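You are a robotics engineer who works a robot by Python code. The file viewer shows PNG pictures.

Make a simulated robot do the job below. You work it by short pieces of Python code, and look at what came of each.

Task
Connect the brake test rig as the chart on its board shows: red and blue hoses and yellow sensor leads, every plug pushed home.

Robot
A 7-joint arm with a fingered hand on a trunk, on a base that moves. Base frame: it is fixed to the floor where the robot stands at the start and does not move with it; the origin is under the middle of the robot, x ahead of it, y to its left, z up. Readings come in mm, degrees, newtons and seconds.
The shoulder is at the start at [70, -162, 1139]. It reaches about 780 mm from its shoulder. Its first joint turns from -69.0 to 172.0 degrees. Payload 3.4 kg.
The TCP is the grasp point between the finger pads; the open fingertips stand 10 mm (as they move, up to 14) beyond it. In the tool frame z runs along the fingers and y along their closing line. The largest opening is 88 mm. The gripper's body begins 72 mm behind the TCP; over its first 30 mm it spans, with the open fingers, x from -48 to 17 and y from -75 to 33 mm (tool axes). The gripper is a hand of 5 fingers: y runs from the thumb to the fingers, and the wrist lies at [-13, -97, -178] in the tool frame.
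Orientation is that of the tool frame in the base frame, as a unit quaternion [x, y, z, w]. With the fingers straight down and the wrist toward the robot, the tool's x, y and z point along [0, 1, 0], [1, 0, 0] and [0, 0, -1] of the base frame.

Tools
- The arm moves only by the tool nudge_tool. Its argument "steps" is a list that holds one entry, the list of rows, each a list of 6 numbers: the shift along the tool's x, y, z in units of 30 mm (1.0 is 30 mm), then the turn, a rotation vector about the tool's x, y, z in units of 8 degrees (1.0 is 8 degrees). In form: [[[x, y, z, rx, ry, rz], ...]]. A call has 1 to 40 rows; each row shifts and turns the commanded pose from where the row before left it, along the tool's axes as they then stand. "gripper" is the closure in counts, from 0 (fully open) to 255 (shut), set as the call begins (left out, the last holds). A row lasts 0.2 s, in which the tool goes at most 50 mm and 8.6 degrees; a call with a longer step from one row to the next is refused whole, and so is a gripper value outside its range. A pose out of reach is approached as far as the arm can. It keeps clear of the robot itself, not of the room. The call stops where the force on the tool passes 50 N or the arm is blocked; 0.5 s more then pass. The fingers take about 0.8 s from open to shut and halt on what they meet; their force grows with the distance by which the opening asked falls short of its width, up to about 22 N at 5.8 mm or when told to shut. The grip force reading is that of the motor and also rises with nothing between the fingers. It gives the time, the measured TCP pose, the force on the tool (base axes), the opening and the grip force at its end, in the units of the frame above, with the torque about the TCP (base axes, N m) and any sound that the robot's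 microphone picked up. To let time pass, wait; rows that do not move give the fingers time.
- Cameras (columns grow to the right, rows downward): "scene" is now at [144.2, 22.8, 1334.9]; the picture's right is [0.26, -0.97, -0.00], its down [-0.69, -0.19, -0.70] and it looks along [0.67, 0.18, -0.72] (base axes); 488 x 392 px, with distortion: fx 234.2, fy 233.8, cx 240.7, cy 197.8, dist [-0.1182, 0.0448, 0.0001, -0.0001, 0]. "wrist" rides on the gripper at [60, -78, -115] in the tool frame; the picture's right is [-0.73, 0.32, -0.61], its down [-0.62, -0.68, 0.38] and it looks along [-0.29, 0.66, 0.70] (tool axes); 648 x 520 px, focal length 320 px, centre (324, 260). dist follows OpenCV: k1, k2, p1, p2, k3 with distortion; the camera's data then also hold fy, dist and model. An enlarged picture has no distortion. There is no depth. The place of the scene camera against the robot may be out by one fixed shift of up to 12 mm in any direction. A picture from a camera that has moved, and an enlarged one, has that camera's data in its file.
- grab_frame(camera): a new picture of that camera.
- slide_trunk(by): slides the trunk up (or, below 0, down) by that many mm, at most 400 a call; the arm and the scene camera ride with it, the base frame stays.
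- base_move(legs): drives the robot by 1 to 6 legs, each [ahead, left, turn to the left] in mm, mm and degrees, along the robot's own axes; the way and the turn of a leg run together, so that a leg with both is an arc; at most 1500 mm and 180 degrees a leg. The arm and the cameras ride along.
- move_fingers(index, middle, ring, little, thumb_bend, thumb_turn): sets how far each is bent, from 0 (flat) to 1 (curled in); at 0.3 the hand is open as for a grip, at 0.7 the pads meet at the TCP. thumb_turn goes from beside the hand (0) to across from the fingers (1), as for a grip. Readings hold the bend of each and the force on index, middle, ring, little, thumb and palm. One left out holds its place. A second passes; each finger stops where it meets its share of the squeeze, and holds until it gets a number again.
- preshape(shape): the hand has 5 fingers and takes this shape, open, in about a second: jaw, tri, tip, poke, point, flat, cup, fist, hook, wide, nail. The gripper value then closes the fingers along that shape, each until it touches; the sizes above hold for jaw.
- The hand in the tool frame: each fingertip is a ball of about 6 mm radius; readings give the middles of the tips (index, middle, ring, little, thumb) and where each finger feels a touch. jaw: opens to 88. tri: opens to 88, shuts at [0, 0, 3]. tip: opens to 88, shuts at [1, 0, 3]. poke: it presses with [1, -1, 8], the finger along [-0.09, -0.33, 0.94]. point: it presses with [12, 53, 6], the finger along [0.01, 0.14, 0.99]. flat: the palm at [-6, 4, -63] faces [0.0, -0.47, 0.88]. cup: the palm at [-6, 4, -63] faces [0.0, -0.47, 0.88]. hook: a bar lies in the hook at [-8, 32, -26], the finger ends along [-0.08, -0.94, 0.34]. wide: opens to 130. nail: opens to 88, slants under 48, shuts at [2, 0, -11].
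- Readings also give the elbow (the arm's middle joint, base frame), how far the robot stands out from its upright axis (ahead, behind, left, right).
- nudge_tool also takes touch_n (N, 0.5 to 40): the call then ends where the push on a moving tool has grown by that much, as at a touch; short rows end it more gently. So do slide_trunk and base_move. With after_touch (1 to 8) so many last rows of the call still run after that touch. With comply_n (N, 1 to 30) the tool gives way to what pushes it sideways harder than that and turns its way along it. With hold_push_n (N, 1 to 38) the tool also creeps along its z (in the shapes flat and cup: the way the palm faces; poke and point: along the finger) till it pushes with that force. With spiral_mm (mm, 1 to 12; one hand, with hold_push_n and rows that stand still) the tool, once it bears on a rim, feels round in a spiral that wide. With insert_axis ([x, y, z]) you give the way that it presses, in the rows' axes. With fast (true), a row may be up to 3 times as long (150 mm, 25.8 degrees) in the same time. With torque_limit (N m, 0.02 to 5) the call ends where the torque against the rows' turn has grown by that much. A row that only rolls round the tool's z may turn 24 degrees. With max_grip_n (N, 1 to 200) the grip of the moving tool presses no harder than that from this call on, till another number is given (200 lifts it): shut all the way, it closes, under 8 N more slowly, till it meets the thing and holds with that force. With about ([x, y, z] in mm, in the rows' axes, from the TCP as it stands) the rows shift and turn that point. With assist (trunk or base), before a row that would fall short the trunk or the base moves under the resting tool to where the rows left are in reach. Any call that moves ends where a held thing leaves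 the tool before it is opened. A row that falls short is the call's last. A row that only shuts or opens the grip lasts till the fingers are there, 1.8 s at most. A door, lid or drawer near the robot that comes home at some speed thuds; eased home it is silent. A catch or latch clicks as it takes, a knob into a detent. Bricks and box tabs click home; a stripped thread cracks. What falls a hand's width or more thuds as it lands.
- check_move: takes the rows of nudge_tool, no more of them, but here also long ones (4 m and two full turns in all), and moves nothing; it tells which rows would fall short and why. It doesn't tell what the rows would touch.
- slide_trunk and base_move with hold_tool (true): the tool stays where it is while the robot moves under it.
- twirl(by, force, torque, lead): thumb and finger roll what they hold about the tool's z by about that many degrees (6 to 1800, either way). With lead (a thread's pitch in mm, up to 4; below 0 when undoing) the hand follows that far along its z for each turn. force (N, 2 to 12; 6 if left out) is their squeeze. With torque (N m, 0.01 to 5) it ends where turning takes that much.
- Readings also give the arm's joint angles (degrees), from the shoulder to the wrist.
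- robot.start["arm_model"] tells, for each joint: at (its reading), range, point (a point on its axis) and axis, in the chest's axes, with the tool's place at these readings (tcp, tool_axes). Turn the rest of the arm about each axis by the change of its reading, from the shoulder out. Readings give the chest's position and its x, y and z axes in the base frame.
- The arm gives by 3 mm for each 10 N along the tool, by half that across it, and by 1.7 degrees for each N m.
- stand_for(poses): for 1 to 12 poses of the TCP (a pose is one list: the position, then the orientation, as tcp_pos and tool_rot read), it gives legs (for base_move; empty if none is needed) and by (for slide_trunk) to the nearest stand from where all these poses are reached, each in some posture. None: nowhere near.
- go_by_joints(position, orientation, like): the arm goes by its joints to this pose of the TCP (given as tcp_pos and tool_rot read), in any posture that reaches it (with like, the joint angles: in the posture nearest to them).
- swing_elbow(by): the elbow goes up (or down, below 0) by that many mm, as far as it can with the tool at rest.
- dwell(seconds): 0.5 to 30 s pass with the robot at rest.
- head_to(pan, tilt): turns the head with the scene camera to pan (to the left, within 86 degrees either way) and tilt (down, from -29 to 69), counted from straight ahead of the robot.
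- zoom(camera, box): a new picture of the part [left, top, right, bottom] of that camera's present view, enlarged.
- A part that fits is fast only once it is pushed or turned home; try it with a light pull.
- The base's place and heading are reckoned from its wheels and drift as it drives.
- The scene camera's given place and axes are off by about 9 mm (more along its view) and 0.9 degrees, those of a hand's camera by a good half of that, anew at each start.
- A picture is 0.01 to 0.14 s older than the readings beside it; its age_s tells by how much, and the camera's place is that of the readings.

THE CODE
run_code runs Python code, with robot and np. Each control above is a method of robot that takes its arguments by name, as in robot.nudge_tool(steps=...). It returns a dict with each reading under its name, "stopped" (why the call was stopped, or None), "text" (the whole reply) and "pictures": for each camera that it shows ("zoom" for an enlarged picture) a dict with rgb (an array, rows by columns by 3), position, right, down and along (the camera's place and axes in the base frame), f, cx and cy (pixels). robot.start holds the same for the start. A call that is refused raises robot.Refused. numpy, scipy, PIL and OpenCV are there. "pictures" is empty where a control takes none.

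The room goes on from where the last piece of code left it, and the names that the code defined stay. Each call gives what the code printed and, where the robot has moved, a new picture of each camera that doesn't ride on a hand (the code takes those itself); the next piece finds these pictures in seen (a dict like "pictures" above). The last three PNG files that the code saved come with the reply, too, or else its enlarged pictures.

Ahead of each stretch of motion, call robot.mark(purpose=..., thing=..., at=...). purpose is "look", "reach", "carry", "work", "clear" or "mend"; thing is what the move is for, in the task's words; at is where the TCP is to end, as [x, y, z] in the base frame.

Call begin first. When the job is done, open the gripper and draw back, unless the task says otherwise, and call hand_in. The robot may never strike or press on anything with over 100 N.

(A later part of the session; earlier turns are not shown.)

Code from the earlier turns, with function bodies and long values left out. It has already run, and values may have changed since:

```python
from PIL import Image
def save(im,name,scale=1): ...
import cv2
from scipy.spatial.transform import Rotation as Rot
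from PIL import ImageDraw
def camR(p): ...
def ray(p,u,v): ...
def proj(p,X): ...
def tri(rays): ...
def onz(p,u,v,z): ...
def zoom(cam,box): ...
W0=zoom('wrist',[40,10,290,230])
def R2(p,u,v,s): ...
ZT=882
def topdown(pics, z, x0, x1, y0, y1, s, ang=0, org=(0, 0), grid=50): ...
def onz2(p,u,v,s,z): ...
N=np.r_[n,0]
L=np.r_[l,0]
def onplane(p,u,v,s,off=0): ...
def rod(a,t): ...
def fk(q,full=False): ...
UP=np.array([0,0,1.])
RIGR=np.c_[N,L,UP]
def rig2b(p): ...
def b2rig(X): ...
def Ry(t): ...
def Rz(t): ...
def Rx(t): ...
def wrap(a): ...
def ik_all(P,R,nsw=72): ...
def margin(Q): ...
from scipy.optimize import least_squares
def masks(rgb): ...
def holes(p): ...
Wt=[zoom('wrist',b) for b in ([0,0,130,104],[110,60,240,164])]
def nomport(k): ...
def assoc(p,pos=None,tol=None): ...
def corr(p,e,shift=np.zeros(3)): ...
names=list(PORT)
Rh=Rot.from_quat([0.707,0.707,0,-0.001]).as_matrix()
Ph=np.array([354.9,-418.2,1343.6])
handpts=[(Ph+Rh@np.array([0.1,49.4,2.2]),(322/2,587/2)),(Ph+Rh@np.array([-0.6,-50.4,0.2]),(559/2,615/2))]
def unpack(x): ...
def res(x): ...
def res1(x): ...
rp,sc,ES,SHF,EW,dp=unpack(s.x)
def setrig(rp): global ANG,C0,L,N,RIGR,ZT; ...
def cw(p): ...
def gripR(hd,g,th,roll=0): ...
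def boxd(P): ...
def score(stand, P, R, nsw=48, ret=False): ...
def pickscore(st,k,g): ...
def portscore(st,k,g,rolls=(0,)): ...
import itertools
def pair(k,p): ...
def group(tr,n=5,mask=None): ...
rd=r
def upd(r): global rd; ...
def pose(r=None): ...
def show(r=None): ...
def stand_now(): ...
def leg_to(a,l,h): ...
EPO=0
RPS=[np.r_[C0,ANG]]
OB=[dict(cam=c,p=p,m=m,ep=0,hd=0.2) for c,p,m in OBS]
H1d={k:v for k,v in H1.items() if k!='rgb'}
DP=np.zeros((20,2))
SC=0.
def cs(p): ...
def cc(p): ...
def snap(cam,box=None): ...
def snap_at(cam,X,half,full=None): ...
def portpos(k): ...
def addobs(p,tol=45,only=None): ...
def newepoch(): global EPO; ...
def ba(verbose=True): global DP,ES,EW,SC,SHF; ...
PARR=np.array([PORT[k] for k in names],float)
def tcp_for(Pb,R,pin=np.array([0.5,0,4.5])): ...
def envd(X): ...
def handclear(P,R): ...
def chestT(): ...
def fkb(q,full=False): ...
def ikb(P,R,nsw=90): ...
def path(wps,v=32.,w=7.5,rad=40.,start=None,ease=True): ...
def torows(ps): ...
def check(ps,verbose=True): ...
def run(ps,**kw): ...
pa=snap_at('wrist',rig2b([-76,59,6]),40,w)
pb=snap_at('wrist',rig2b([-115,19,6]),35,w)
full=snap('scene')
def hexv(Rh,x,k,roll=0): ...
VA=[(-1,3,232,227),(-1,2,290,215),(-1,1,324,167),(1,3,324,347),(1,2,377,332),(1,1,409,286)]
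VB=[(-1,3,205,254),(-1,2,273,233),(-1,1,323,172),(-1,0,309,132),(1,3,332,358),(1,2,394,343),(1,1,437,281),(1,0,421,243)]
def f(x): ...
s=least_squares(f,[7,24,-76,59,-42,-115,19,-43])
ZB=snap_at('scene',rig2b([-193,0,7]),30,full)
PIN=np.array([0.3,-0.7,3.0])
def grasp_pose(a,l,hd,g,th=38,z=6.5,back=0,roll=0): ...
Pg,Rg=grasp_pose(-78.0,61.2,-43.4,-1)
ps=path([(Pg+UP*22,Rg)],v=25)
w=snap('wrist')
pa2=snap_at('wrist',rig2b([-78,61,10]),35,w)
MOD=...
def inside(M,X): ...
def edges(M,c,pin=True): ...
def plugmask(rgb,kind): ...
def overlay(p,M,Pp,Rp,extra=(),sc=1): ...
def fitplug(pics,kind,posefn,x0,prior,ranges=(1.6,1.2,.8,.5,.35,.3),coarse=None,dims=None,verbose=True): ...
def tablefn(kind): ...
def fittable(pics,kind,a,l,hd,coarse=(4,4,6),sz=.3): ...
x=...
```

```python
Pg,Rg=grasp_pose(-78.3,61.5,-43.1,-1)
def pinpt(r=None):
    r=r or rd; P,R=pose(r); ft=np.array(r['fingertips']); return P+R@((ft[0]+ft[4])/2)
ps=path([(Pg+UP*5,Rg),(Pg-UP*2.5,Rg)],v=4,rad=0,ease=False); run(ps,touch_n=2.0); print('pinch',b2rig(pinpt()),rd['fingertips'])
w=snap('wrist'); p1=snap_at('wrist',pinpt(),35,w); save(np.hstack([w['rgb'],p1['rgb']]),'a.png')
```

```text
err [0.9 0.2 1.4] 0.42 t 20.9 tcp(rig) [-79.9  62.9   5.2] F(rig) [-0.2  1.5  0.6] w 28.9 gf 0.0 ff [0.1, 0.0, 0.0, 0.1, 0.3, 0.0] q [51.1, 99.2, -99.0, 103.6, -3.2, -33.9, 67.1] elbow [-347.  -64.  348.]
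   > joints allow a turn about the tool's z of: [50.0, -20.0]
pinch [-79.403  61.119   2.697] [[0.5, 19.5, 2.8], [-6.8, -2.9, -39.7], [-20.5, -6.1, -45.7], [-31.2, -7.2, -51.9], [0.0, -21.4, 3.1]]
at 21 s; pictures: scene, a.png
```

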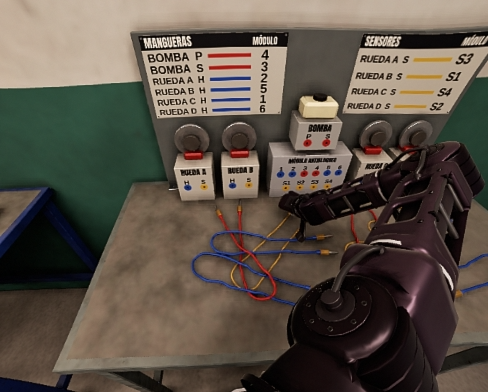

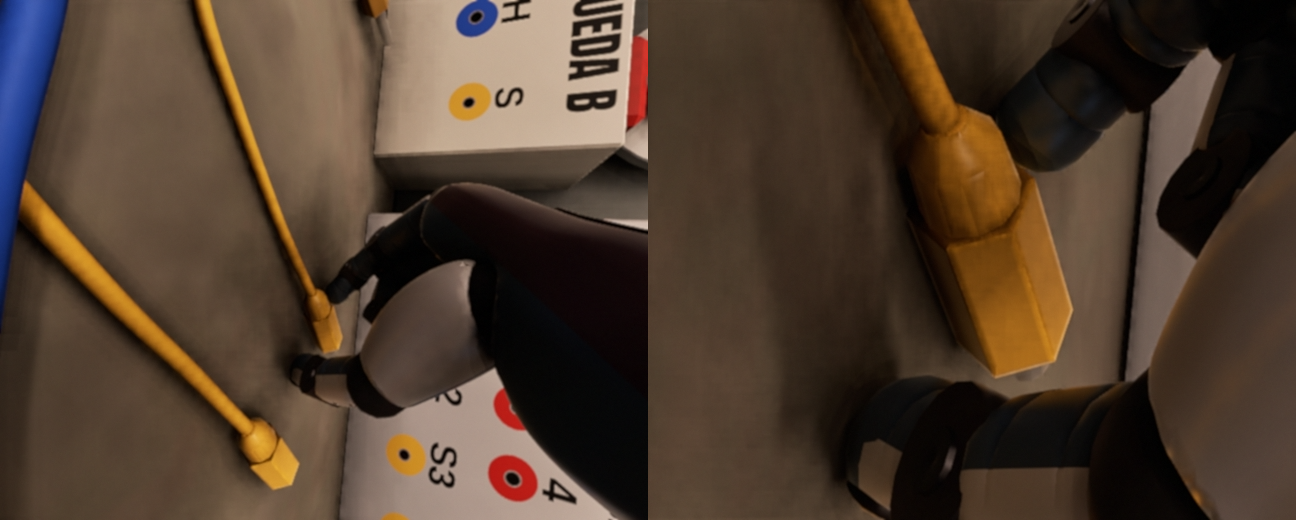

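```python
for X in (portpos('BS'),portpos('S3'),portpos('4')): print(addobs(snap_at('wrist',X,45,w),15))
ba()
for pics in ([p1],[pa,p1],[pa,pa2,p1]):
    x=fittable(pics,'y',-78,61,-43.4,sz=.3 if len(pics)==1 else 30)
save(np.hstack([overlay(p,MOD['y'],*tablefn('y')(x),extra=[pinpt()]) for p in (pa2,p1)]),'a.png')
print(b2rig(pinpt()),pinpt())
r=upd(robot.dwell(seconds=0.5)); show(); print(rd['wrist_torque'])
```

```text
[('BS', np.float64(-0.1), np.float64(1.1))]
[('S3', np.float64(-0.0), np.float64(0.9))]
[('4', np.float64(0.2), np.float64(1.0))]
rig [711.824 212.405 884.133  15.98 ] +- [2.982 1.426 1.882 0.126] sc -0.0005 cost 11.2 328
 ES [ -4.654   3.271 -24.418  -0.642  -0.051   0.318  -0.001] [3.006 2.138 2.556] 
 EW [-1.863 -1.57   3.205 -0.085  0.028 -0.125 -0.   ] +- [1.735 1.284 3.253 0.118 0.144 0.066 0.004]
fit [-82.51  62.27 -42.02  -0.01  -2.82  -0.27] inliers 63 of 107
fit [-77.09  61.34 -43.62  -1.77  -1.46  -0.78] inliers 143 of 197
fit [-77.27  61.51 -43.13  -1.42   0.66  -0.28] inliers 182 of 325
[-79.058  61.139   2.58 ] [618.988 249.417 886.713]
t 21.4 tcp(rig) [-79.7  62.9   5.1] F(rig) [-0.3 -0.6 -0.2] w 29.0 gf 0.0 ff [0.1, 0.0, 0.1, 0.0, 0.2, 0.1] q [51.0, 99.2, -99.0, 103.6, -3.2, -33.9, 67.1] elbow [-346.  -64.  348.]
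   > mean force: [0.04, -0.16, 0.16]
[-0.03, -0.01, 0.02]
at 21 s; pictures: scene, a.png
```

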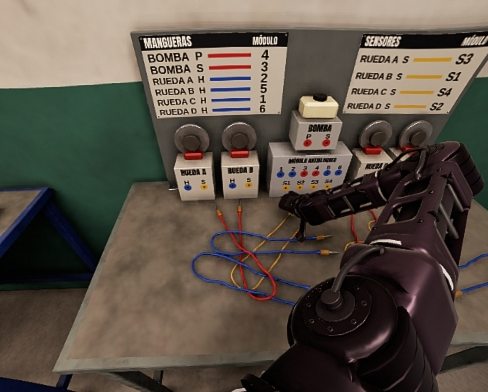

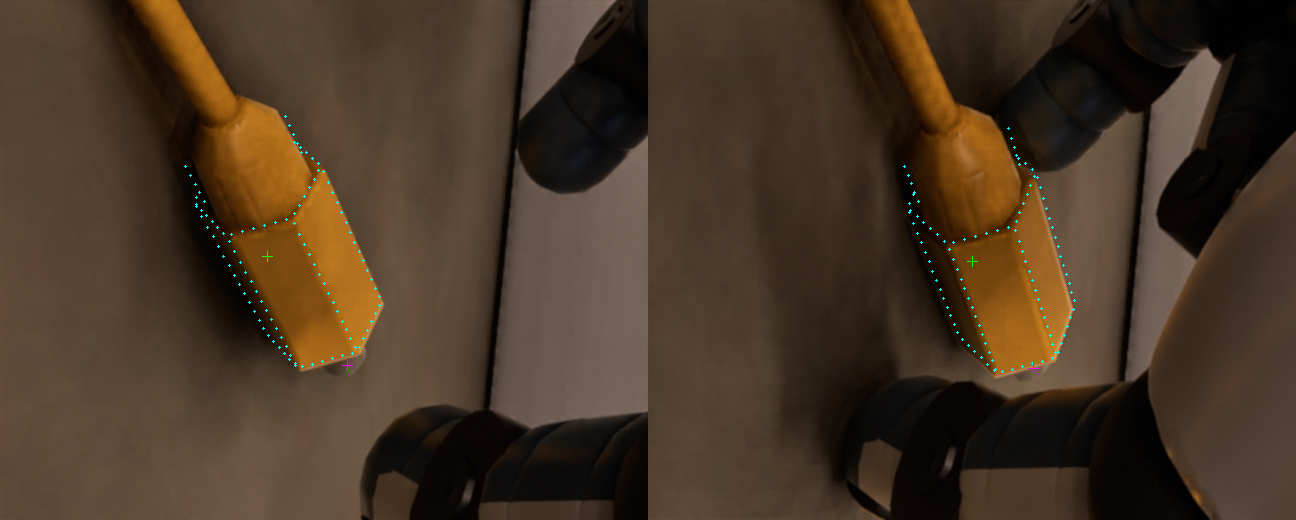

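```python
P,R=pose(); h=RIGR@np.array([np.cos(np.radians(-43)),np.sin(np.radians(-43)),0])
ps=path([(P-UP*3+h*0.5,R)],v=0.75,ease=False); run(ps,touch_n=1.5); print('pinch',b2rig(pinpt()),rd['fingertips'])
```

```text
STOPPED: stopped in row 4: the force on the tool changed by as much as was asked; the commanded pose now lies on the row's line, as far along as the tool got
err [-0.3 -0.7 -3.4] 0.0 t 22.7 tcp(rig) [-79.1  63.2   5.5] F(rig) [-0.9 -0.8  1. ] w 30.2 gf 0.0 ff [0.3, 0.1, 0.0, 0.1, 0.9, 0.0] q [51.0, 99.1, -98.9, 103.7, -3.2, -34.1, 67.1] elbow [-346.  -64.  348.]
   > touch: [-, -, -, -, [3.0, -24.2, 9.9]]
   > joints allow a turn about the tool's z of: [50.0, -20.0]
   > stopped in row 4: the force on the tool changed by as much as was asked; the commanded pose now lies on the row's line, as far along as the tool got
pinch [-79.236  61.566   3.343] [[0.5, 19.5, 2.8], [-6.8, -2.9, -39.7], [-20.5, -6.1, -45.7], [-31.2, -7.2, -51.9], [0.5, -22.1, 1.8]]
at 23 s; pictures: scene
```

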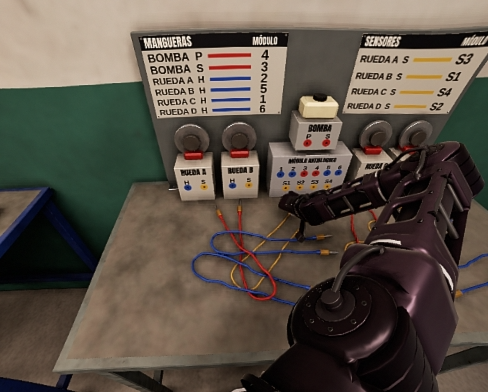

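```python
P,R=pose(); print(P)
ps=path([(P+UP*0.7,R)],v=2,ease=False); ps+= [ps[-1]]*3
run(ps,gripper=255,max_grip_n=16); print('pinch',b2rig(pinpt()),rd['fingertips'])
w=snap('wrist'); p1=snap_at('wrist',pinpt(),35,w); save(np.hstack([w['rgb'],p1['rgb']]),'a.png')
```

```text
[618.4 251.4 889.6]
err [ 0.   1.1 -0.2] 0.11 t 24.0 tcp(rig) [-79.1  62.1   6.4] F(rig) [1.2 0.6 3.6] w 8.4 gf 16.6 ff [11.6, 0.0, 0.0, 0.0, 10.5, 0.1] q [51.0, 99.2, -98.9, 103.7, -3.2, -34.0, 67.1] elbow [-346.  -62.  350.]
   > mean force: [0.13, 0.33, 1.42]
   > touch: [[0.7, 6.0, 4.1], -, -, -, [1.7, -6.8, 4.1]]
   > joints allow a turn about the tool's z of: [50.0, -20.0]
pinch [-79.358  60.529   4.442] [[0.9, 8.4, 2.6], [-6.8, -2.7, -40.6], [-20.9, -5.5, -48.9], [-30.2, -6.9, -52.7], [0.1, -11.0, 1.5]]
at 24 s; pictures: scene, a.png
```

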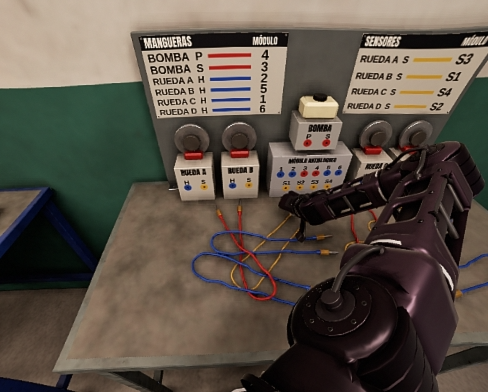

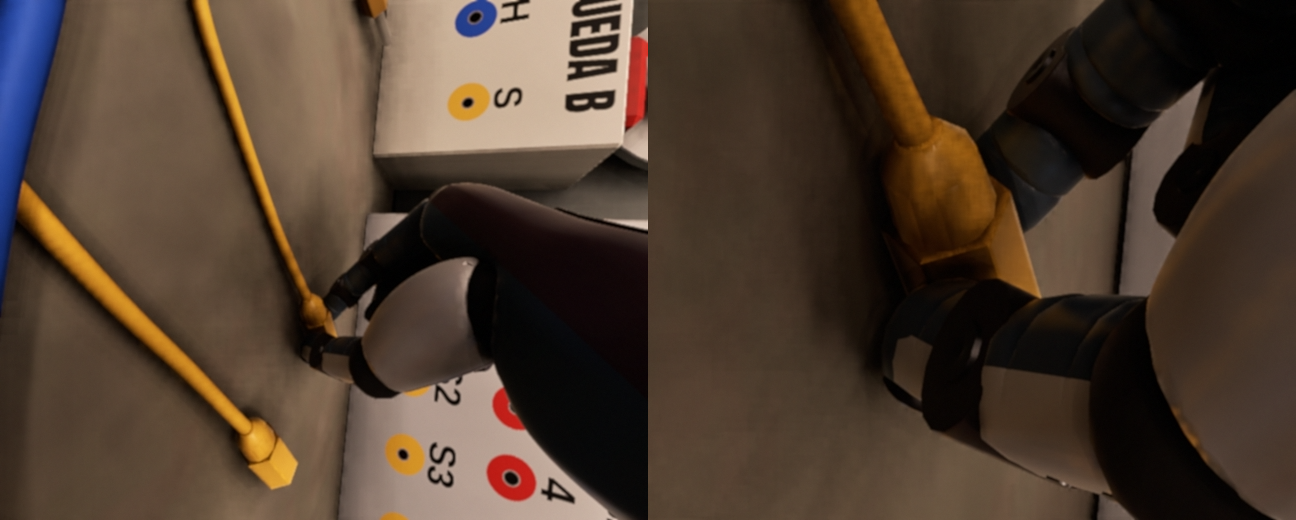

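```python
def handfn(g,th=38):
    R0=gripR(0,g,th).T  # plug frame in tool frame
    def mk(Pt,Rt):
        def fn(x): return Pt+Rt@(PC+R0@x[:3]), Rt@R0@Rz(np.radians(x[3]))@Ry(np.radians(x[4]))@Rx(np.radians(x[5]))
        return fn
    return mk
def fithand(pics,kind,g,x0=None,th=38,coarse=(3,1,3,6,0,0),sig=(4,.8,2.5,5,8,40),**kw):
    global PC
    ft=np.array(rd['fingertips']); PC=(ft[0]+ft[4])/2
    fn=handfn(g,th)(*pose())
    x=fitplug(pics,kind,fn,np.zeros(6) if x0 is None else x0,lambda x:np.array(x)/np.array(sig)*2,coarse=coarse,**kw)
    return x,fn(x)
x,(Pp,Rp)=fithand([p1],'y',-1); im0=overlay(p1,MOD['y'],Pp,Rp)
robot.mark(purpose='carry',thing='yellow plug to RUEDA A S',at=(portpos('AS')-N*12).tolist())
P,R=pose(); Ri=RIGR@gripR(0,-1,38); Ppre=portpos('AS')-N*52-Ri@PIN
ps=path([(P+UP*45-N*5,R),(rig2b([-95,230,75]),Ri),(Ppre,Ri)],v=25); check(ps); run(ps); print(rd['fingertips'])
w=snap('wrist'); p1=snap_at('wrist',pinpt(),35,w); full=snap('scene'); p2=snap_at('scene',pinpt(),30,full)
save(np.hstack([im0,p1['rgb']]),'a.png'); save(w['rgb'],'b.png');save(p2['rgb'],'c.png',1.5)
```

```text
fit [-0.52 -0.01 -1.07  7.22  3.62 -0.21] inliers 26 of 107
16 rows; hand clearance 15.6 | every row is in reach
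err [ 0.9 -1.3  1.8] 0.21 t 28.6 tcp(rig) [-54.5 353.7  58.5] F(rig) [ 0.   0.  -0.3] w 6.6 gf 15.9 ff [11.5, 0.0, 0.1, 0.0, 12.0, 0.1] q [35.8, 69.6, -46.2, 93.4, 53.3, -34.1, -26.9] elbow [-289.   37.  249.]
   > touch: [[2.3, 5.5, 3.7], -, -, -, [2.8, -5.9, 3.8]]
   > joints allow a turn about the tool's z of: [280.0, -170.0]
[[2.0, 8.0, 2.9], [-6.5, -2.3, -48.4], [-20.5, -3.6, -55.3], [-31.5, -4.9, -60.2], [1.9, -9.4, 2.2]]
at 29 s; pictures: scene, a.png, b.png, c.png
```

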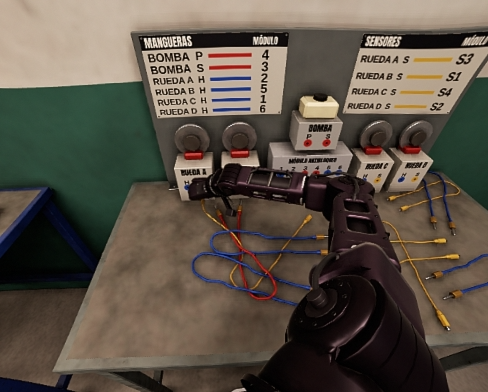

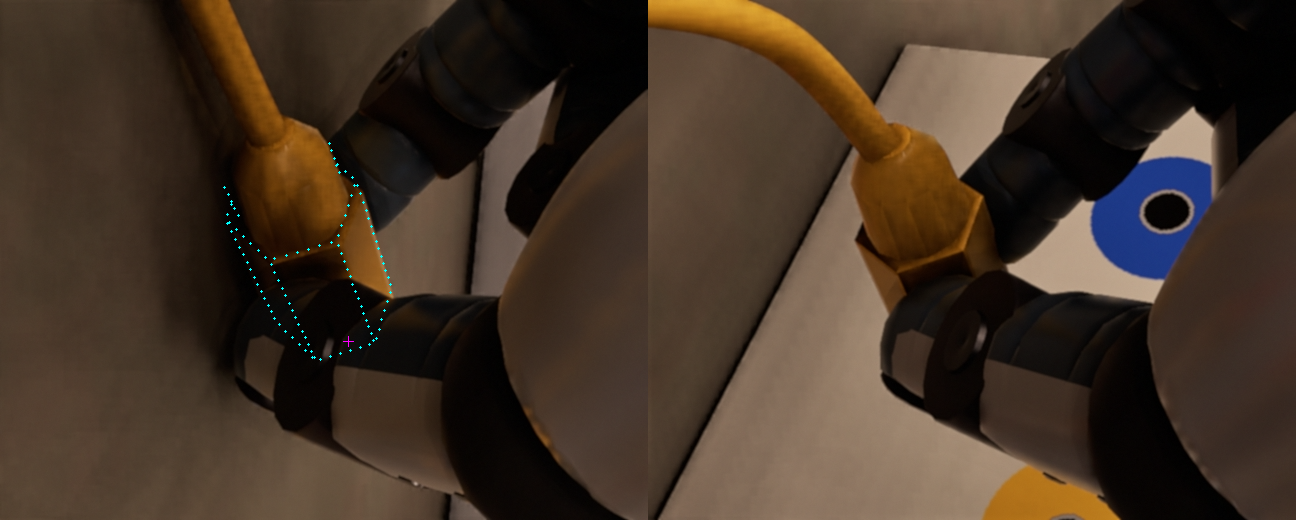

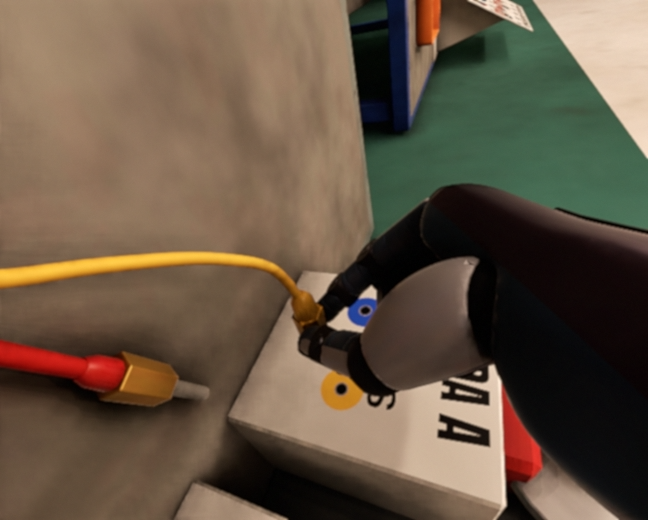

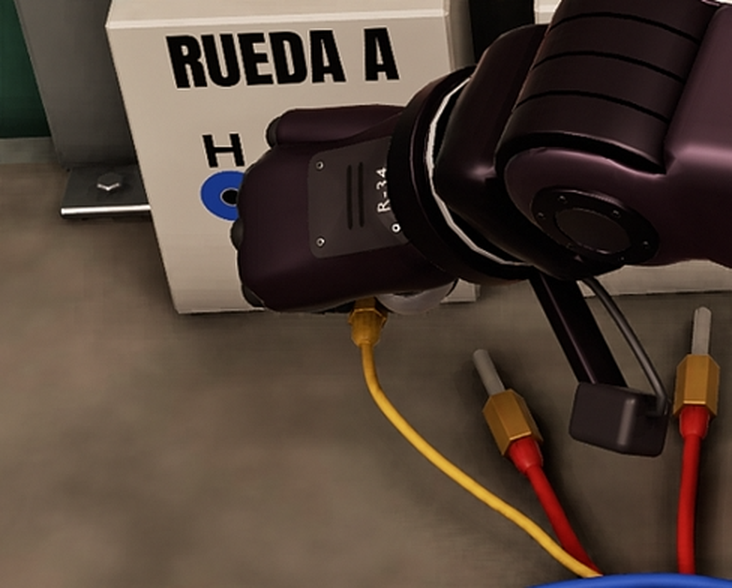

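```python
def crop(p,c,half,sc,gam=0.6,grid=20):
    u0,v0=int(c[0]-half),int(c[1]-half); im=(255*(p['rgb']/255.)**gam).astype(np.uint8)
    I=Image.fromarray(im).crop((u0,v0,u0+2*half,v0+2*half)).resize((2*half*sc,2*half*sc),Image.LANCZOS); d=ImageDraw.Draw(I,'RGBA')
    for u in range((u0//grid+1)*grid,u0+2*half,grid): x=(u-u0+.5)*sc-.5; d.line([x,0,x,I.height],fill=(255,255,255,50)); d.text((x+2,0),str(u),fill=(0,255,255,255))
    for v in range((v0//grid+1)*grid,v0+2*half,grid): y=(v-v0+.5)*sc-.5; d.line([0,y,I.width,y],fill=(255,255,255,50)); d.text((0,y+1),str(v),fill=(0,255,255,255))
    return np.array(I)
save(np.hstack([crop(p1,(275,215),110,4),crop(p2,(245,215),40,11,grid=10)]),'a.png')
```

```text
at 29 s; pictures: a.png
```

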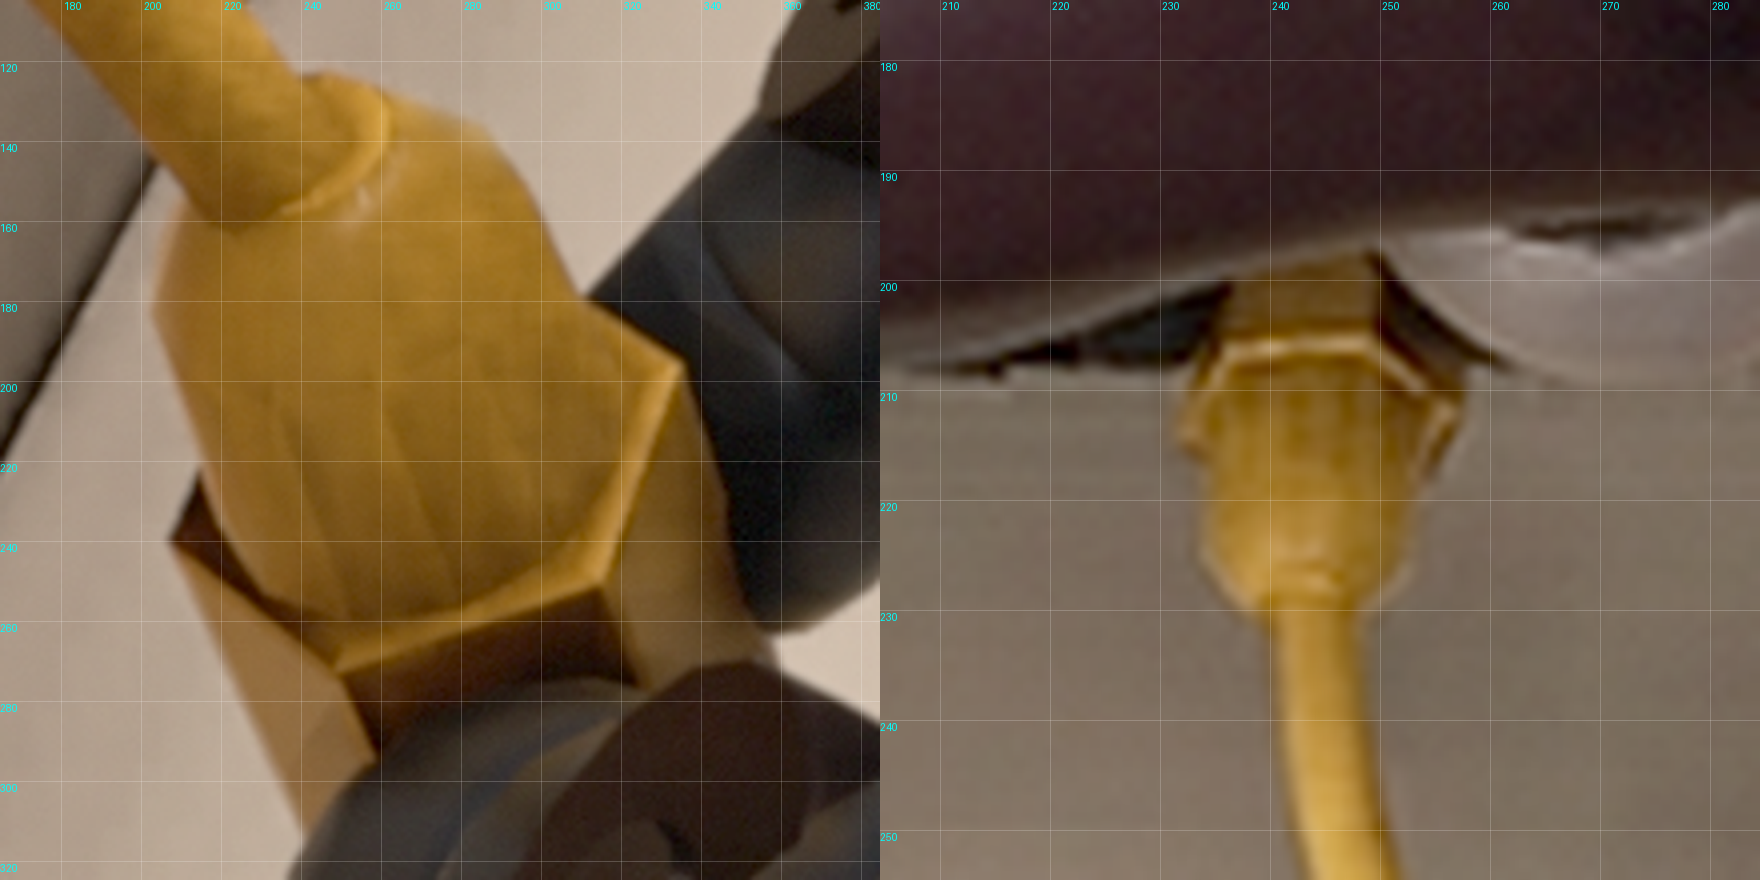

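```python
M=MOD['y']
# boot end from the table views
xt=fittable([pa2],'y',-79,61.5,-43,sz=.3); Pq,Rq=tablefn('y')(xt)
for bx in (-22,-23,-24,-25): print(bx,proj(cw(pa2),Pq+Rq[:,0]*bx))
ft=np.array(rd['fingertips']); PC=(ft[0]+ft[4])/2; fn=handfn(-1)(*pose())
def ptfit(fn,obs,x0,sig,M):
    def f(x):
        Pp,Rp=fn(x[:6]);r=[]
        for p,kind,X,uv,sg in obs:
            q=cc(p);pxmm=q['f']/((Pp-q['position'])@q['along']); off=x[6:8]*pxmm if p['cam']=='scene' else 0
            if kind=='pt': r+=list((proj(q,Pp+Rp@X)[0]+off-uv)/pxmm/sg)
            else:
                a,b=proj(q,np.array([Pp+Rp@X,Pp+Rp@(X+[10,0,0])]))+off; t=(b-a)/np.linalg.norm(b-a); d=np.array(uv)-a; r.append((d[0]*t[1]-d[1]*t[0])/pxmm/sg)
        return np.r_[r,x[:6]/np.array(sig),x[6:8]/2.]
    s=least_squares(f,np.r_[x0,0,0]); print(s.x.round(2),'+-',np.sqrt(np.diag(np.linalg.inv(s.jac.T@s.jac))).round(2),'cost',round(s.cost,1)); print(s.fun.round(1)); return s.x[:6]
V=lambda k,e=-1: hexv(M['Rh'],e*12,k)
obs=[(p1,'pt',V(4),(207,240),.12),(p1,'pt',V(3),(249,274),.12),(p1,'pt',V(2),(315,251),.12),(p1,'pt',V(1),(336,196),.12),(p1,'pt',np.array([-24,0,0]),(238,143),.4),
(p1,'ln',V(4),(240,313),.12),(p1,'ln',V(3),(259,296),.15),(p1,'ln',V(2),(326,277),.15),(p1,'ln',V(1),(360,272),.15)]
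x=ptfit(fn,obs,np.zeros(6),(4,1,3,10,15,40),M)
obs2=obs+[(p2,'pt',V(0),(232,215),.4),(p2,'pt',V(1),(235.5,205.5),.4),(p2,'pt',V(2),(249,204.5),.4),(p2,'pt',V(3),(257,211),.4),(p2,'pt',np.array([-24,0,0]),(244,229.5),.5)]
x=ptfit(fn,obs2,np.zeros(6),(4,1,3,10,15,40),M); Pp,Rp=fn(x)
print('axis',Rp[:,0]@RIGR,'centre',b2rig(Pp),'tip',b2rig(Pp+Rp[:,0]*22))
save(np.hstack([overlay(p1,M,Pp,Rp),cv2.resize(overlay(p2,M,Pp,Rp,sc=3)[450:750,580:880],(520,520))]),'a.png')
```

```text
fit [-79.46  61.77 -42.97  -0.03  -0.35  -0.49] inliers 62 of 109
-22 [[224.021 119.407]]
-23 [[220.523 112.534]]
-24 [[216.991 105.594]]
-25 [[213.424  98.588]]
[ 2.14 -2.39 -2.72  0.49 -0.54 -3.25  0.    0.  ] +- [0.7  0.49 0.4  1.09 0.91 0.55 2.   2.  ] cost 5.7
[-0.1 -0.4  0.6 -0.3  0.4  0.3 -1.4  0.5  0.7 -0.2 -0.5 -0.3  0.6 -0.2  0.5 -2.4 -0.9  0.  -0.  -0.1  0.   0. ]
[ 2.28 -2.18 -2.88  0.96 -0.22 -3.46 -3.35  0.69] +- [0.68 0.47 0.38 0.94 0.81 0.53 0.42 0.28] cost 9.2
[-0.1 -0.4  0.8 -0.2  0.5  0.3 -1.8  0.3  0.7  0.  -0.7 -0.4  0.6 -0.1 -0.6 -0.8  0.7  0.3  0.  -0.1  0.5  1.1 -0.5 -0.7  0.6 -2.2 -1.   0.1 -0.
 -0.1 -1.7  0.3]
axis [1.    0.02  0.003] centre [-52.141 350.784  52.372] tip [-30.146 351.232  52.448]
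at 29 s; pictures: a.png
```

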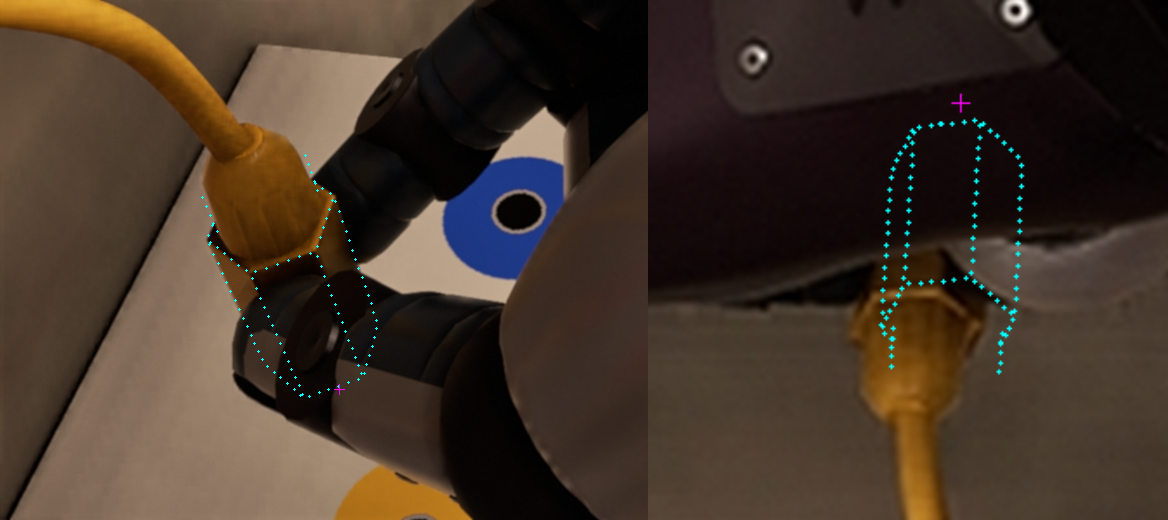

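```python
for k in ('AS','AH'): 
    pz=snap_at('wrist',portpos(k),25,w); print(addobs(pz,15,only=[k]))
for l,h in ((0,200),(-305,58)): print(addobs(snap_at('scene',rig2b([0,l,h]),160,full),15))
ZTOUCH=[]  # (epoch, table z, sigma)
import inspect
def ba(verbose=True,extra=None):
    global ES,SHF,EW,DP,SC
    ne=len(RPS)
    def unp(x): return x[0],x[1:8],x[8:11],x[11:18],x[18:58].reshape(-1,2),x[58:].reshape(-1,4)
    grp={}
    for o in OB: grp.setdefault((o['cam'],o['ep'])+tuple(np.round(o['p']['position'],1))+tuple(np.round(o['p']['along'],3)),[]).append(o)
    G=[]
    for k,os_ in grp.items():
        idx=[];xy=[]
        for o in os_:
            p=o['p']
            for nm,u,v in o['m']:
                d=camR(p)@ray(p,u,v)[1]; idx.append(names.index(nm)); xy.append(d[:2]/d[2])
        G.append((os_[0],np.array(idx),np.array(xy)))
    def f(x,rep=False):
        sc,es,sh,ew,dp,rps=unp(x); r=[]
        for o,idx,xy in G:
            rp=rps[o['ep']];R=Rz(np.radians(rp[3]));p=o['p']
            q=corr(p,es,Rz(np.radians(o['hd']))@sh) if o['cam']=='s' else corr(p,ew)
            X=rp[:3]+(np.c_[np.zeros(len(idx)),PARR[idx]+dp[idx]]*(1+sc))@R.T
            c=(X-q['position'])@camR(q).T; dist=c[:,2:3]
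            e=(c[:,:2]/dist*q['f']/p['f']-xy)*dist
            mu=e.mean(0); sg=(0.4+0.001*dist.mean())
            if rep: print('  ',o['cam'],o['ep'],len(idx),mu.round(1),(e-mu).std().round(2))
            r+=list(((e-mu)/(0.1+0.0005*dist)).ravel())+list(mu/sg)
        r+=list(((proj(corr(H1d,es,sh),[h[0] for h in handpts])-np.array([h[1] for h in handpts]))/H1d['f']/0.003).ravel())
        r+=list(es/[6,6,15,.6,.6,.6,.01])+list(sh/6)+list(ew/[3,3,6,.35,.35,.35,.003])+list(dp.ravel()/0.5)+[sc/0.005]
        r+=list((rps[1:,2]-rps[:-1,2])/0.7)+list(((rps[1:]-rps[:-1])[:,[0,1,3]]/[40,40,3]).ravel())
        r+=[(rps[e,2]-z)/sg for e,z,sg in ZTOUCH]
        for p,X,uv,sg in TOOLOBS:
            q=corr(p,ew); r+=list((proj(q,X)[0]-uv)/q['f']*np.linalg.norm(X-q['position'])/sg)
        return np.array(r)
    x=np.r_[SC,ES,SHF,EW,DP.ravel(),np.ravel(RPS)]
    s=least_squares(f,x,loss='soft_l1',f_scale=2.,x_scale='jac',max_nfev=25); SC,ES,SHF,EW,DP,rps=unp(s.x)
    for i in range(ne): RPS[i]=rps[i].copy()
    setrig(RPS[EPO])
    if verbose:
        sd=unp(np.sqrt(np.diag(np.linalg.inv(s.jac.T@s.jac))))
        print('rig',RPS[EPO],'+-',sd[5][EPO],'sc',round(SC,4),'cost',round(s.cost,1),len(s.fun)); print(' ES',ES,SHF,'\n EW',EW,'+-',sd[3])
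        if verbose>1: f(s.x,True)
TOOLOBS=[]
ba(2)
x=ptfit(fn,obs2,np.zeros(6),(4,1,3,10,15,40),M)
ZTOUCH.append((1,880.8,0.8)); ba(2)
x=ptfit(fn,obs2,np.zeros(6),(4,1,3,10,15,40),M)
print(proj(cw(pa2),pa2['tcp'][0]+pa2['tcp'][1]@np.array([0.5,19.5,2.8])))
save(crop(pa2,(565,135),80,5),'a.png')
```

```text
[('AS', np.float64(-0.7), np.float64(3.9))]
[('AH', np.float64(-0.6), np.float64(3.5))]
[('S', np.float64(-0.2), np.float64(0.2)), ('P', np.float64(-0.1), np.float64(0.2))]
[('DH', np.float64(-0.1), np.float64(0.0)), ('DS', np.float64(-0.1), np.float64(-0.0)), ('CS', np.float64(-0.0), np.float64(-0.0))]
rig [716.69  213.546 882.609  15.986] +- [1.318 1.024 1.918 0.087] sc 0.0005 cost 22.0 314
 ES [ -5.387   3.009 -24.611  -0.568  -0.056   0.321   0.   ] [ 4.475 -0.742  0.938] 
 EW [-1.082 -1.008  7.838 -0.016 -0.027 -0.079  0.   ] +- [1.625 1.091 1.483 0.095 0.126 0.049 0.003]
   s 0 20 [0.  0.1] 0.05
   s 0 12 [0.1 0.4] 0.04
   s 0 18 [-0.1 -0.1] 0.04
   w 0 5 [ 0.2 -0.2] 0.04
   s 1 20 [-0.1 -0.1] 0.04
   w 1 21 [0.5 1. ] 0.16
   w 1 8 [-0.4  0.1] 0.12
   w 1 3 [-0.1 -0.5] 0.06
   w 1 2 [ 0.  -0.2] 0.01
   s 1 5 [-0.  -0.2] 0.04
[ 4.67  0.01 -3.35  0.61 -0.51 -3.38 -0.66 -0.39] +- [0.68 0.47 0.39 0.94 0.81 0.53 0.42 0.27] cost 5.3
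[-0.7 -0.2  0.4  0.1  0.8  0.3 -1.1  0.   0.5 -0.4 -0.1 -0.1  0.3 -0.7 -0.6 -0.9  0.7  0.2  0.  -0.1  0.5  1.2 -0.7 -0.6  1.2  0.  -1.1  0.1 -0.
 -0.1 -0.3 -0.2]
rig [717.179 213.572 881.066  15.984] +- [1.195 1.024 0.754 0.087] sc 0.0015 cost 22.4 315
 ES [ -5.938   2.889 -23.881  -0.576  -0.057   0.322   0.   ] [ 3.716 -0.439  0.553] 
 EW [-2.231 -1.074  8.65  -0.018 -0.045 -0.076  0.   ] +- [0.971 1.091 1.154 0.095 0.125 0.049 0.003]
   s 0 20 [-0.   0.5] 0.05
   s 0 12 [0.1 0.4] 0.04
   s 0 18 [-0.1 -0.3] 0.04
   w 0 5 [ 0.3 -0.2] 0.05
   s 1 20 [-0.1 -0. ] 0.04
   w 1 21 [0.5 0.9] 0.16
   w 1 8 [-0.4  0.1] 0.12
   w 1 3 [-0.2 -0.6] 0.06
   w 1 2 [ 0.  -0.2] 0.01
   s 1 5 [ 0.  -0.1] 0.04
[ 4.81  0.11 -4.69  0.56 -0.53 -3.38 -0.81 -0.55] +- [0.68 0.47 0.39 0.94 0.81 0.53 0.42 0.27] cost 6.1
[-0.8 -0.2  0.4  0.1  0.8  0.3 -1.   0.   0.5 -0.5 -0.  -0.   0.3 -0.8 -0.6 -0.9  0.7  0.2  0.  -0.1  0.5  1.2 -0.7 -0.6  1.2  0.1 -1.6  0.1 -0.
 -0.1 -0.4 -0.3]
[[567.514 138.692]]
at 29 s; pictures: a.png
```

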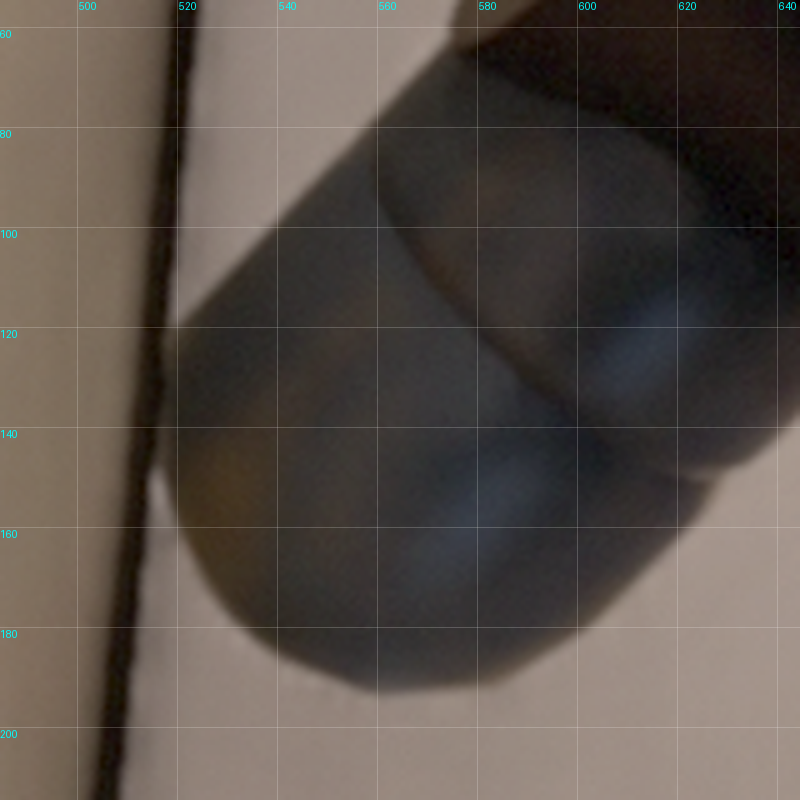

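```python
def align(Pp,Rp,kind,port,gap,rot=True):
    """tool pose that puts the pin tip gap mm before the hole, axis along N"""
    P,R=pose(); ax=Rp[:,0]; c=np.cross(ax,N); D=Rot.from_rotvec(c/max(np.linalg.norm(c),1e-9)*np.arccos(np.clip(ax@N,-1,1))).as_matrix() if rot else np.eye(3)
    tip=Pp+ax*(MOD[kind]['Lh']/2+MOD[kind]['pl']); return portpos(port)-N*gap+D@(P-tip),D@R
Pp,Rp=fn(x); print('axis',Rp[:,0]@RIGR,'tip',b2rig(Pp+Rp[:,0]*22),b2rig(portpos('AS')))
P,R=pose(); INH=(R.T@(Pp-P),R.T@Rp)
def plugnow(): P,R=pose(); return P+R@INH[0],R@INH[1]
def tipnow(kind): Pp,Rp=plugnow(); return b2rig(Pp+Rp[:,0]*(MOD[kind]['Lh']/2+MOD[kind]['pl']))
ps=path([align(Pp,Rp,'y','AS',4)],v=12); check(ps); run(ps,touch_n=3); print(tipnow('y'),rd['fingertips'])
w=snap('wrist'); p3=snap_at('wrist',pinpt(),35,w); full=snap('scene'); p4=snap_at('scene',pinpt(),30,full)
save(np.hstack([overlay(p3,M,*plugnow(),extra=[portpos('AS'),portpos('AH')]),cv2.resize(overlay(p4,M,*plugnow(),extra=[portpos('AS'),portpos('AH')],sc=2)[200:600,300:700],(520,520))]),'a.png')
```

```text
axis [1.    0.013 0.009] tip [-33.07  353.733  53.821] [  0.    352.488  57.998]
4 rows; hand clearance 20.3 | every row is in reach
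err [-2.   0.1 -1.5] 0.6 t 30.2 tcp(rig) [-28.8 353.   67.4] F(rig) [-0.2 -0.  -0.8] w 6.6 gf 16.0 ff [11.2, 0.0, 0.0, 0.0, 12.0, 0.0] q [40.4, 67.3, -47.1, 85.6, 60.6, -35.0, -36.2] elbow [-288.   54.  248.]
   > touch: [[2.9, 5.3, 5.2], -, -, -, [2.8, -5.6, 5.0]]
   > joints allow a turn about the tool's z of: [260.0, -170.0]
[ -1.989 352.175  59.608] [[2.0, 8.0, 2.9], [-6.5, -2.3, -48.4], [-20.5, -3.6, -55.3], [-31.5, -4.9, -60.2], [1.9, -9.4, 2.2]]
at 30 s; pictures: scene, a.png
```

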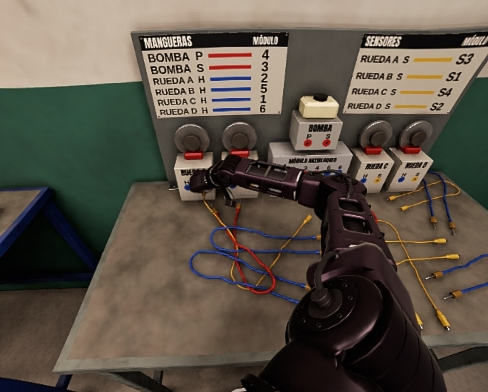

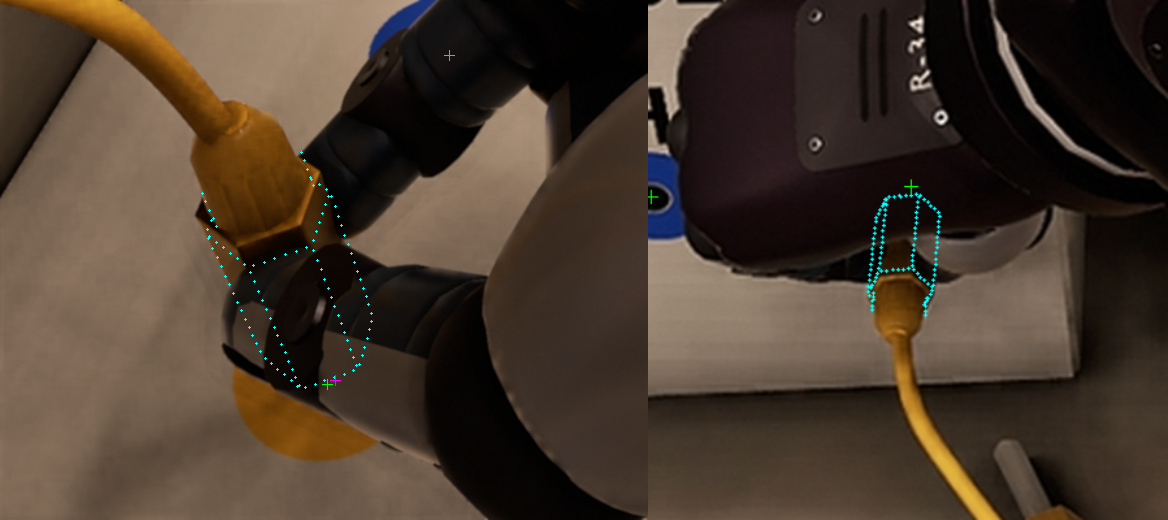

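```python
r=robot.grab_frame(camera='wrist'); print(r['text'][:400]); print(rd['tcp_pos'],rd['tool_rot'])
for p in (pa,pa2,p1,p3,w):
    P,R=p['tcp']; print((R.T@(p['position']-P)).round(2),(camR(p)@R).round(4).ravel())
```

```text
taken
[592.3, 545.0, 948.5] [-0.126, 0.938, 0.039, 0.321]
[  60.75  -79.38 -115.26] [-0.725  0.324 -0.608 -0.625 -0.681  0.383 -0.29   0.657  0.695]
[  59.7   -79.31 -114.76] [-0.726  0.322 -0.608 -0.623 -0.681  0.383 -0.291  0.657  0.695]
[  59.32  -78.88 -114.21] [-0.727  0.322 -0.606 -0.622 -0.683  0.383 -0.291  0.655  0.697]
[  61.68  -79.28 -115.85] [-0.727  0.322 -0.607 -0.623 -0.681  0.386 -0.289  0.658  0.695]
[  61.68  -79.28 -115.85] [-0.727  0.322 -0.607 -0.623 -0.681  0.386 -0.289  0.658  0.695]
at 30 s; pictures: none, as the robot has not moved
```

```python
Ps,Rs=ps[0];Pe,Re=ps[-1]
MC=np.array([60.3,-79.1,-115.0])
print('cmd cam shift',(Pe+Re@MC)-(Ps+Rs@MC),' seen',p3['position']-p1['position'],' tcp-based',(p3['tcp'][0]+p3['tcp'][1]@MC)-(p1['tcp'][0]+p1['tcp'][1]@MC))
w0=robot.start
print(Rh.T@(W0['position']-Ph))
Pf,Rf=fkb(np.array(rd['joint angles'])); print(Pf,rd['tcp_pos'],p3['position']-pose()[1]@MC)
print(proj(cw(w),[portpos('AS'),portpos('AH')])); save(w['rgb'],'a.png',1.5)
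```

```text
cmd cam shift [27.295  8.513  5.457]  seen [25.7  8.6  6.9]  tcp-based [28.357  9.759  7.056]
[  59.064  -78.964 -116.005]
[589.016 545.362 947.984] [592.3, 545.0, 948.5] [590.794 544.4   948.326]
[[323.052 358.43 ]
 [352.705 278.743]]
at 30 s; pictures: a.png
```

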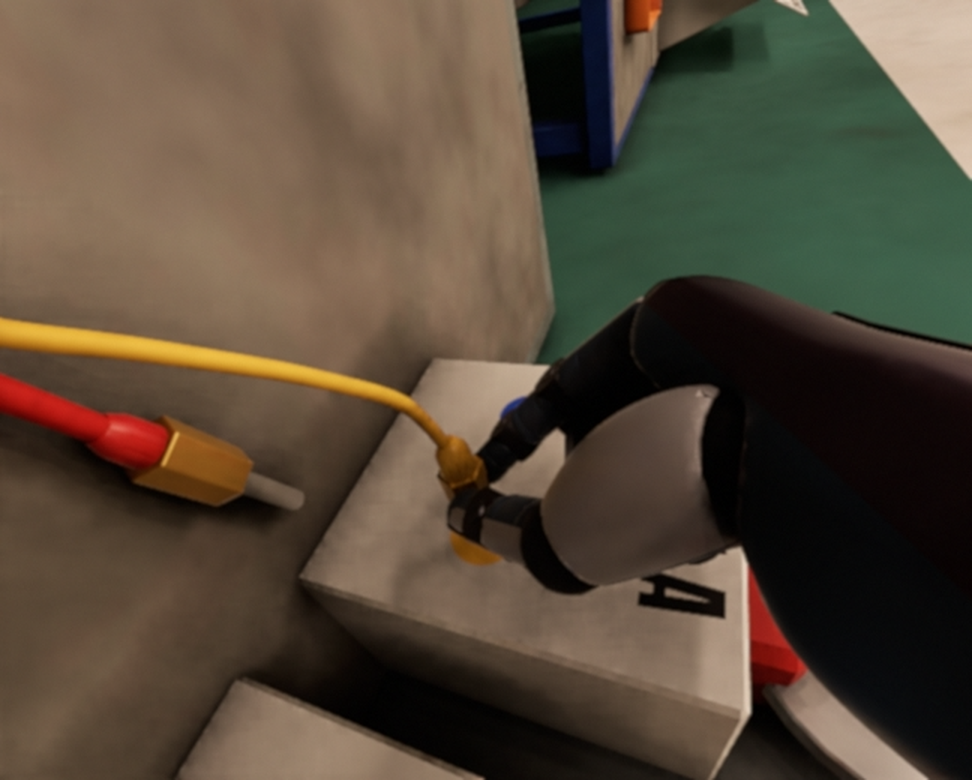

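```python
MCS=[p['tcp'][1].T@(p['position']-p['tcp'][0]) for p in (pa,pa2,p1,p3)]+[Rh.T@(W0['position']-Ph)]
MRS=[camR(p)@p['tcp'][1] for p in (pa,pa2,p1,p3)]
MC=np.mean(MCS,0); MR=Rot.from_matrix(MRS).mean().as_matrix()
def withpose(p,P,R):
    q=dict(p); q['position']=P+R@MC; q['right'],q['down'],q['along']=MR@R.T; q['tcp']=(P,R); return q
def campose(p): R=camR(p).T@MR; u,s_,v=np.linalg.svd(R); R=u@v; return p['position']-R@MC,R
Pc1,Rc1=campose(p1); INH=(Rc1.T@(Pp-Pc1),Rc1.T@Rp)
Pn=Pc1+Rc1@Rs.T@(Pe-Ps); Rn=Rc1@Rs.T@Re
q3=withpose(p3,Pn,Rn)
def ring(k,r=12.3): return [portpos(k)+r*(np.cos(t)*L+np.sin(t)*UP) for t in np.linspace(0,2*np.pi,24,endpoint=False)]
print(b2rig(Pn+Rn@INH[0]+Rn@INH[1][:,0]*22))
qw=withpose(w,Pn,Rn)
cor=[rig2b([0,l,h]) for l in (322,438) for h in (0,135.5)]
save(np.hstack([overlay(q3,M,Pn+Rn@INH[0],Rn@INH[1],extra=ring('AS')+ring('AH')+[portpos('AS')]),overlay(qw,M,Pn+Rn@INH[0],Rn@INH[1],extra=cor)]),'a.png',1.2)
```

```text
[ -3.996 352.436  57.993]
at 30 s; pictures: a.png
```

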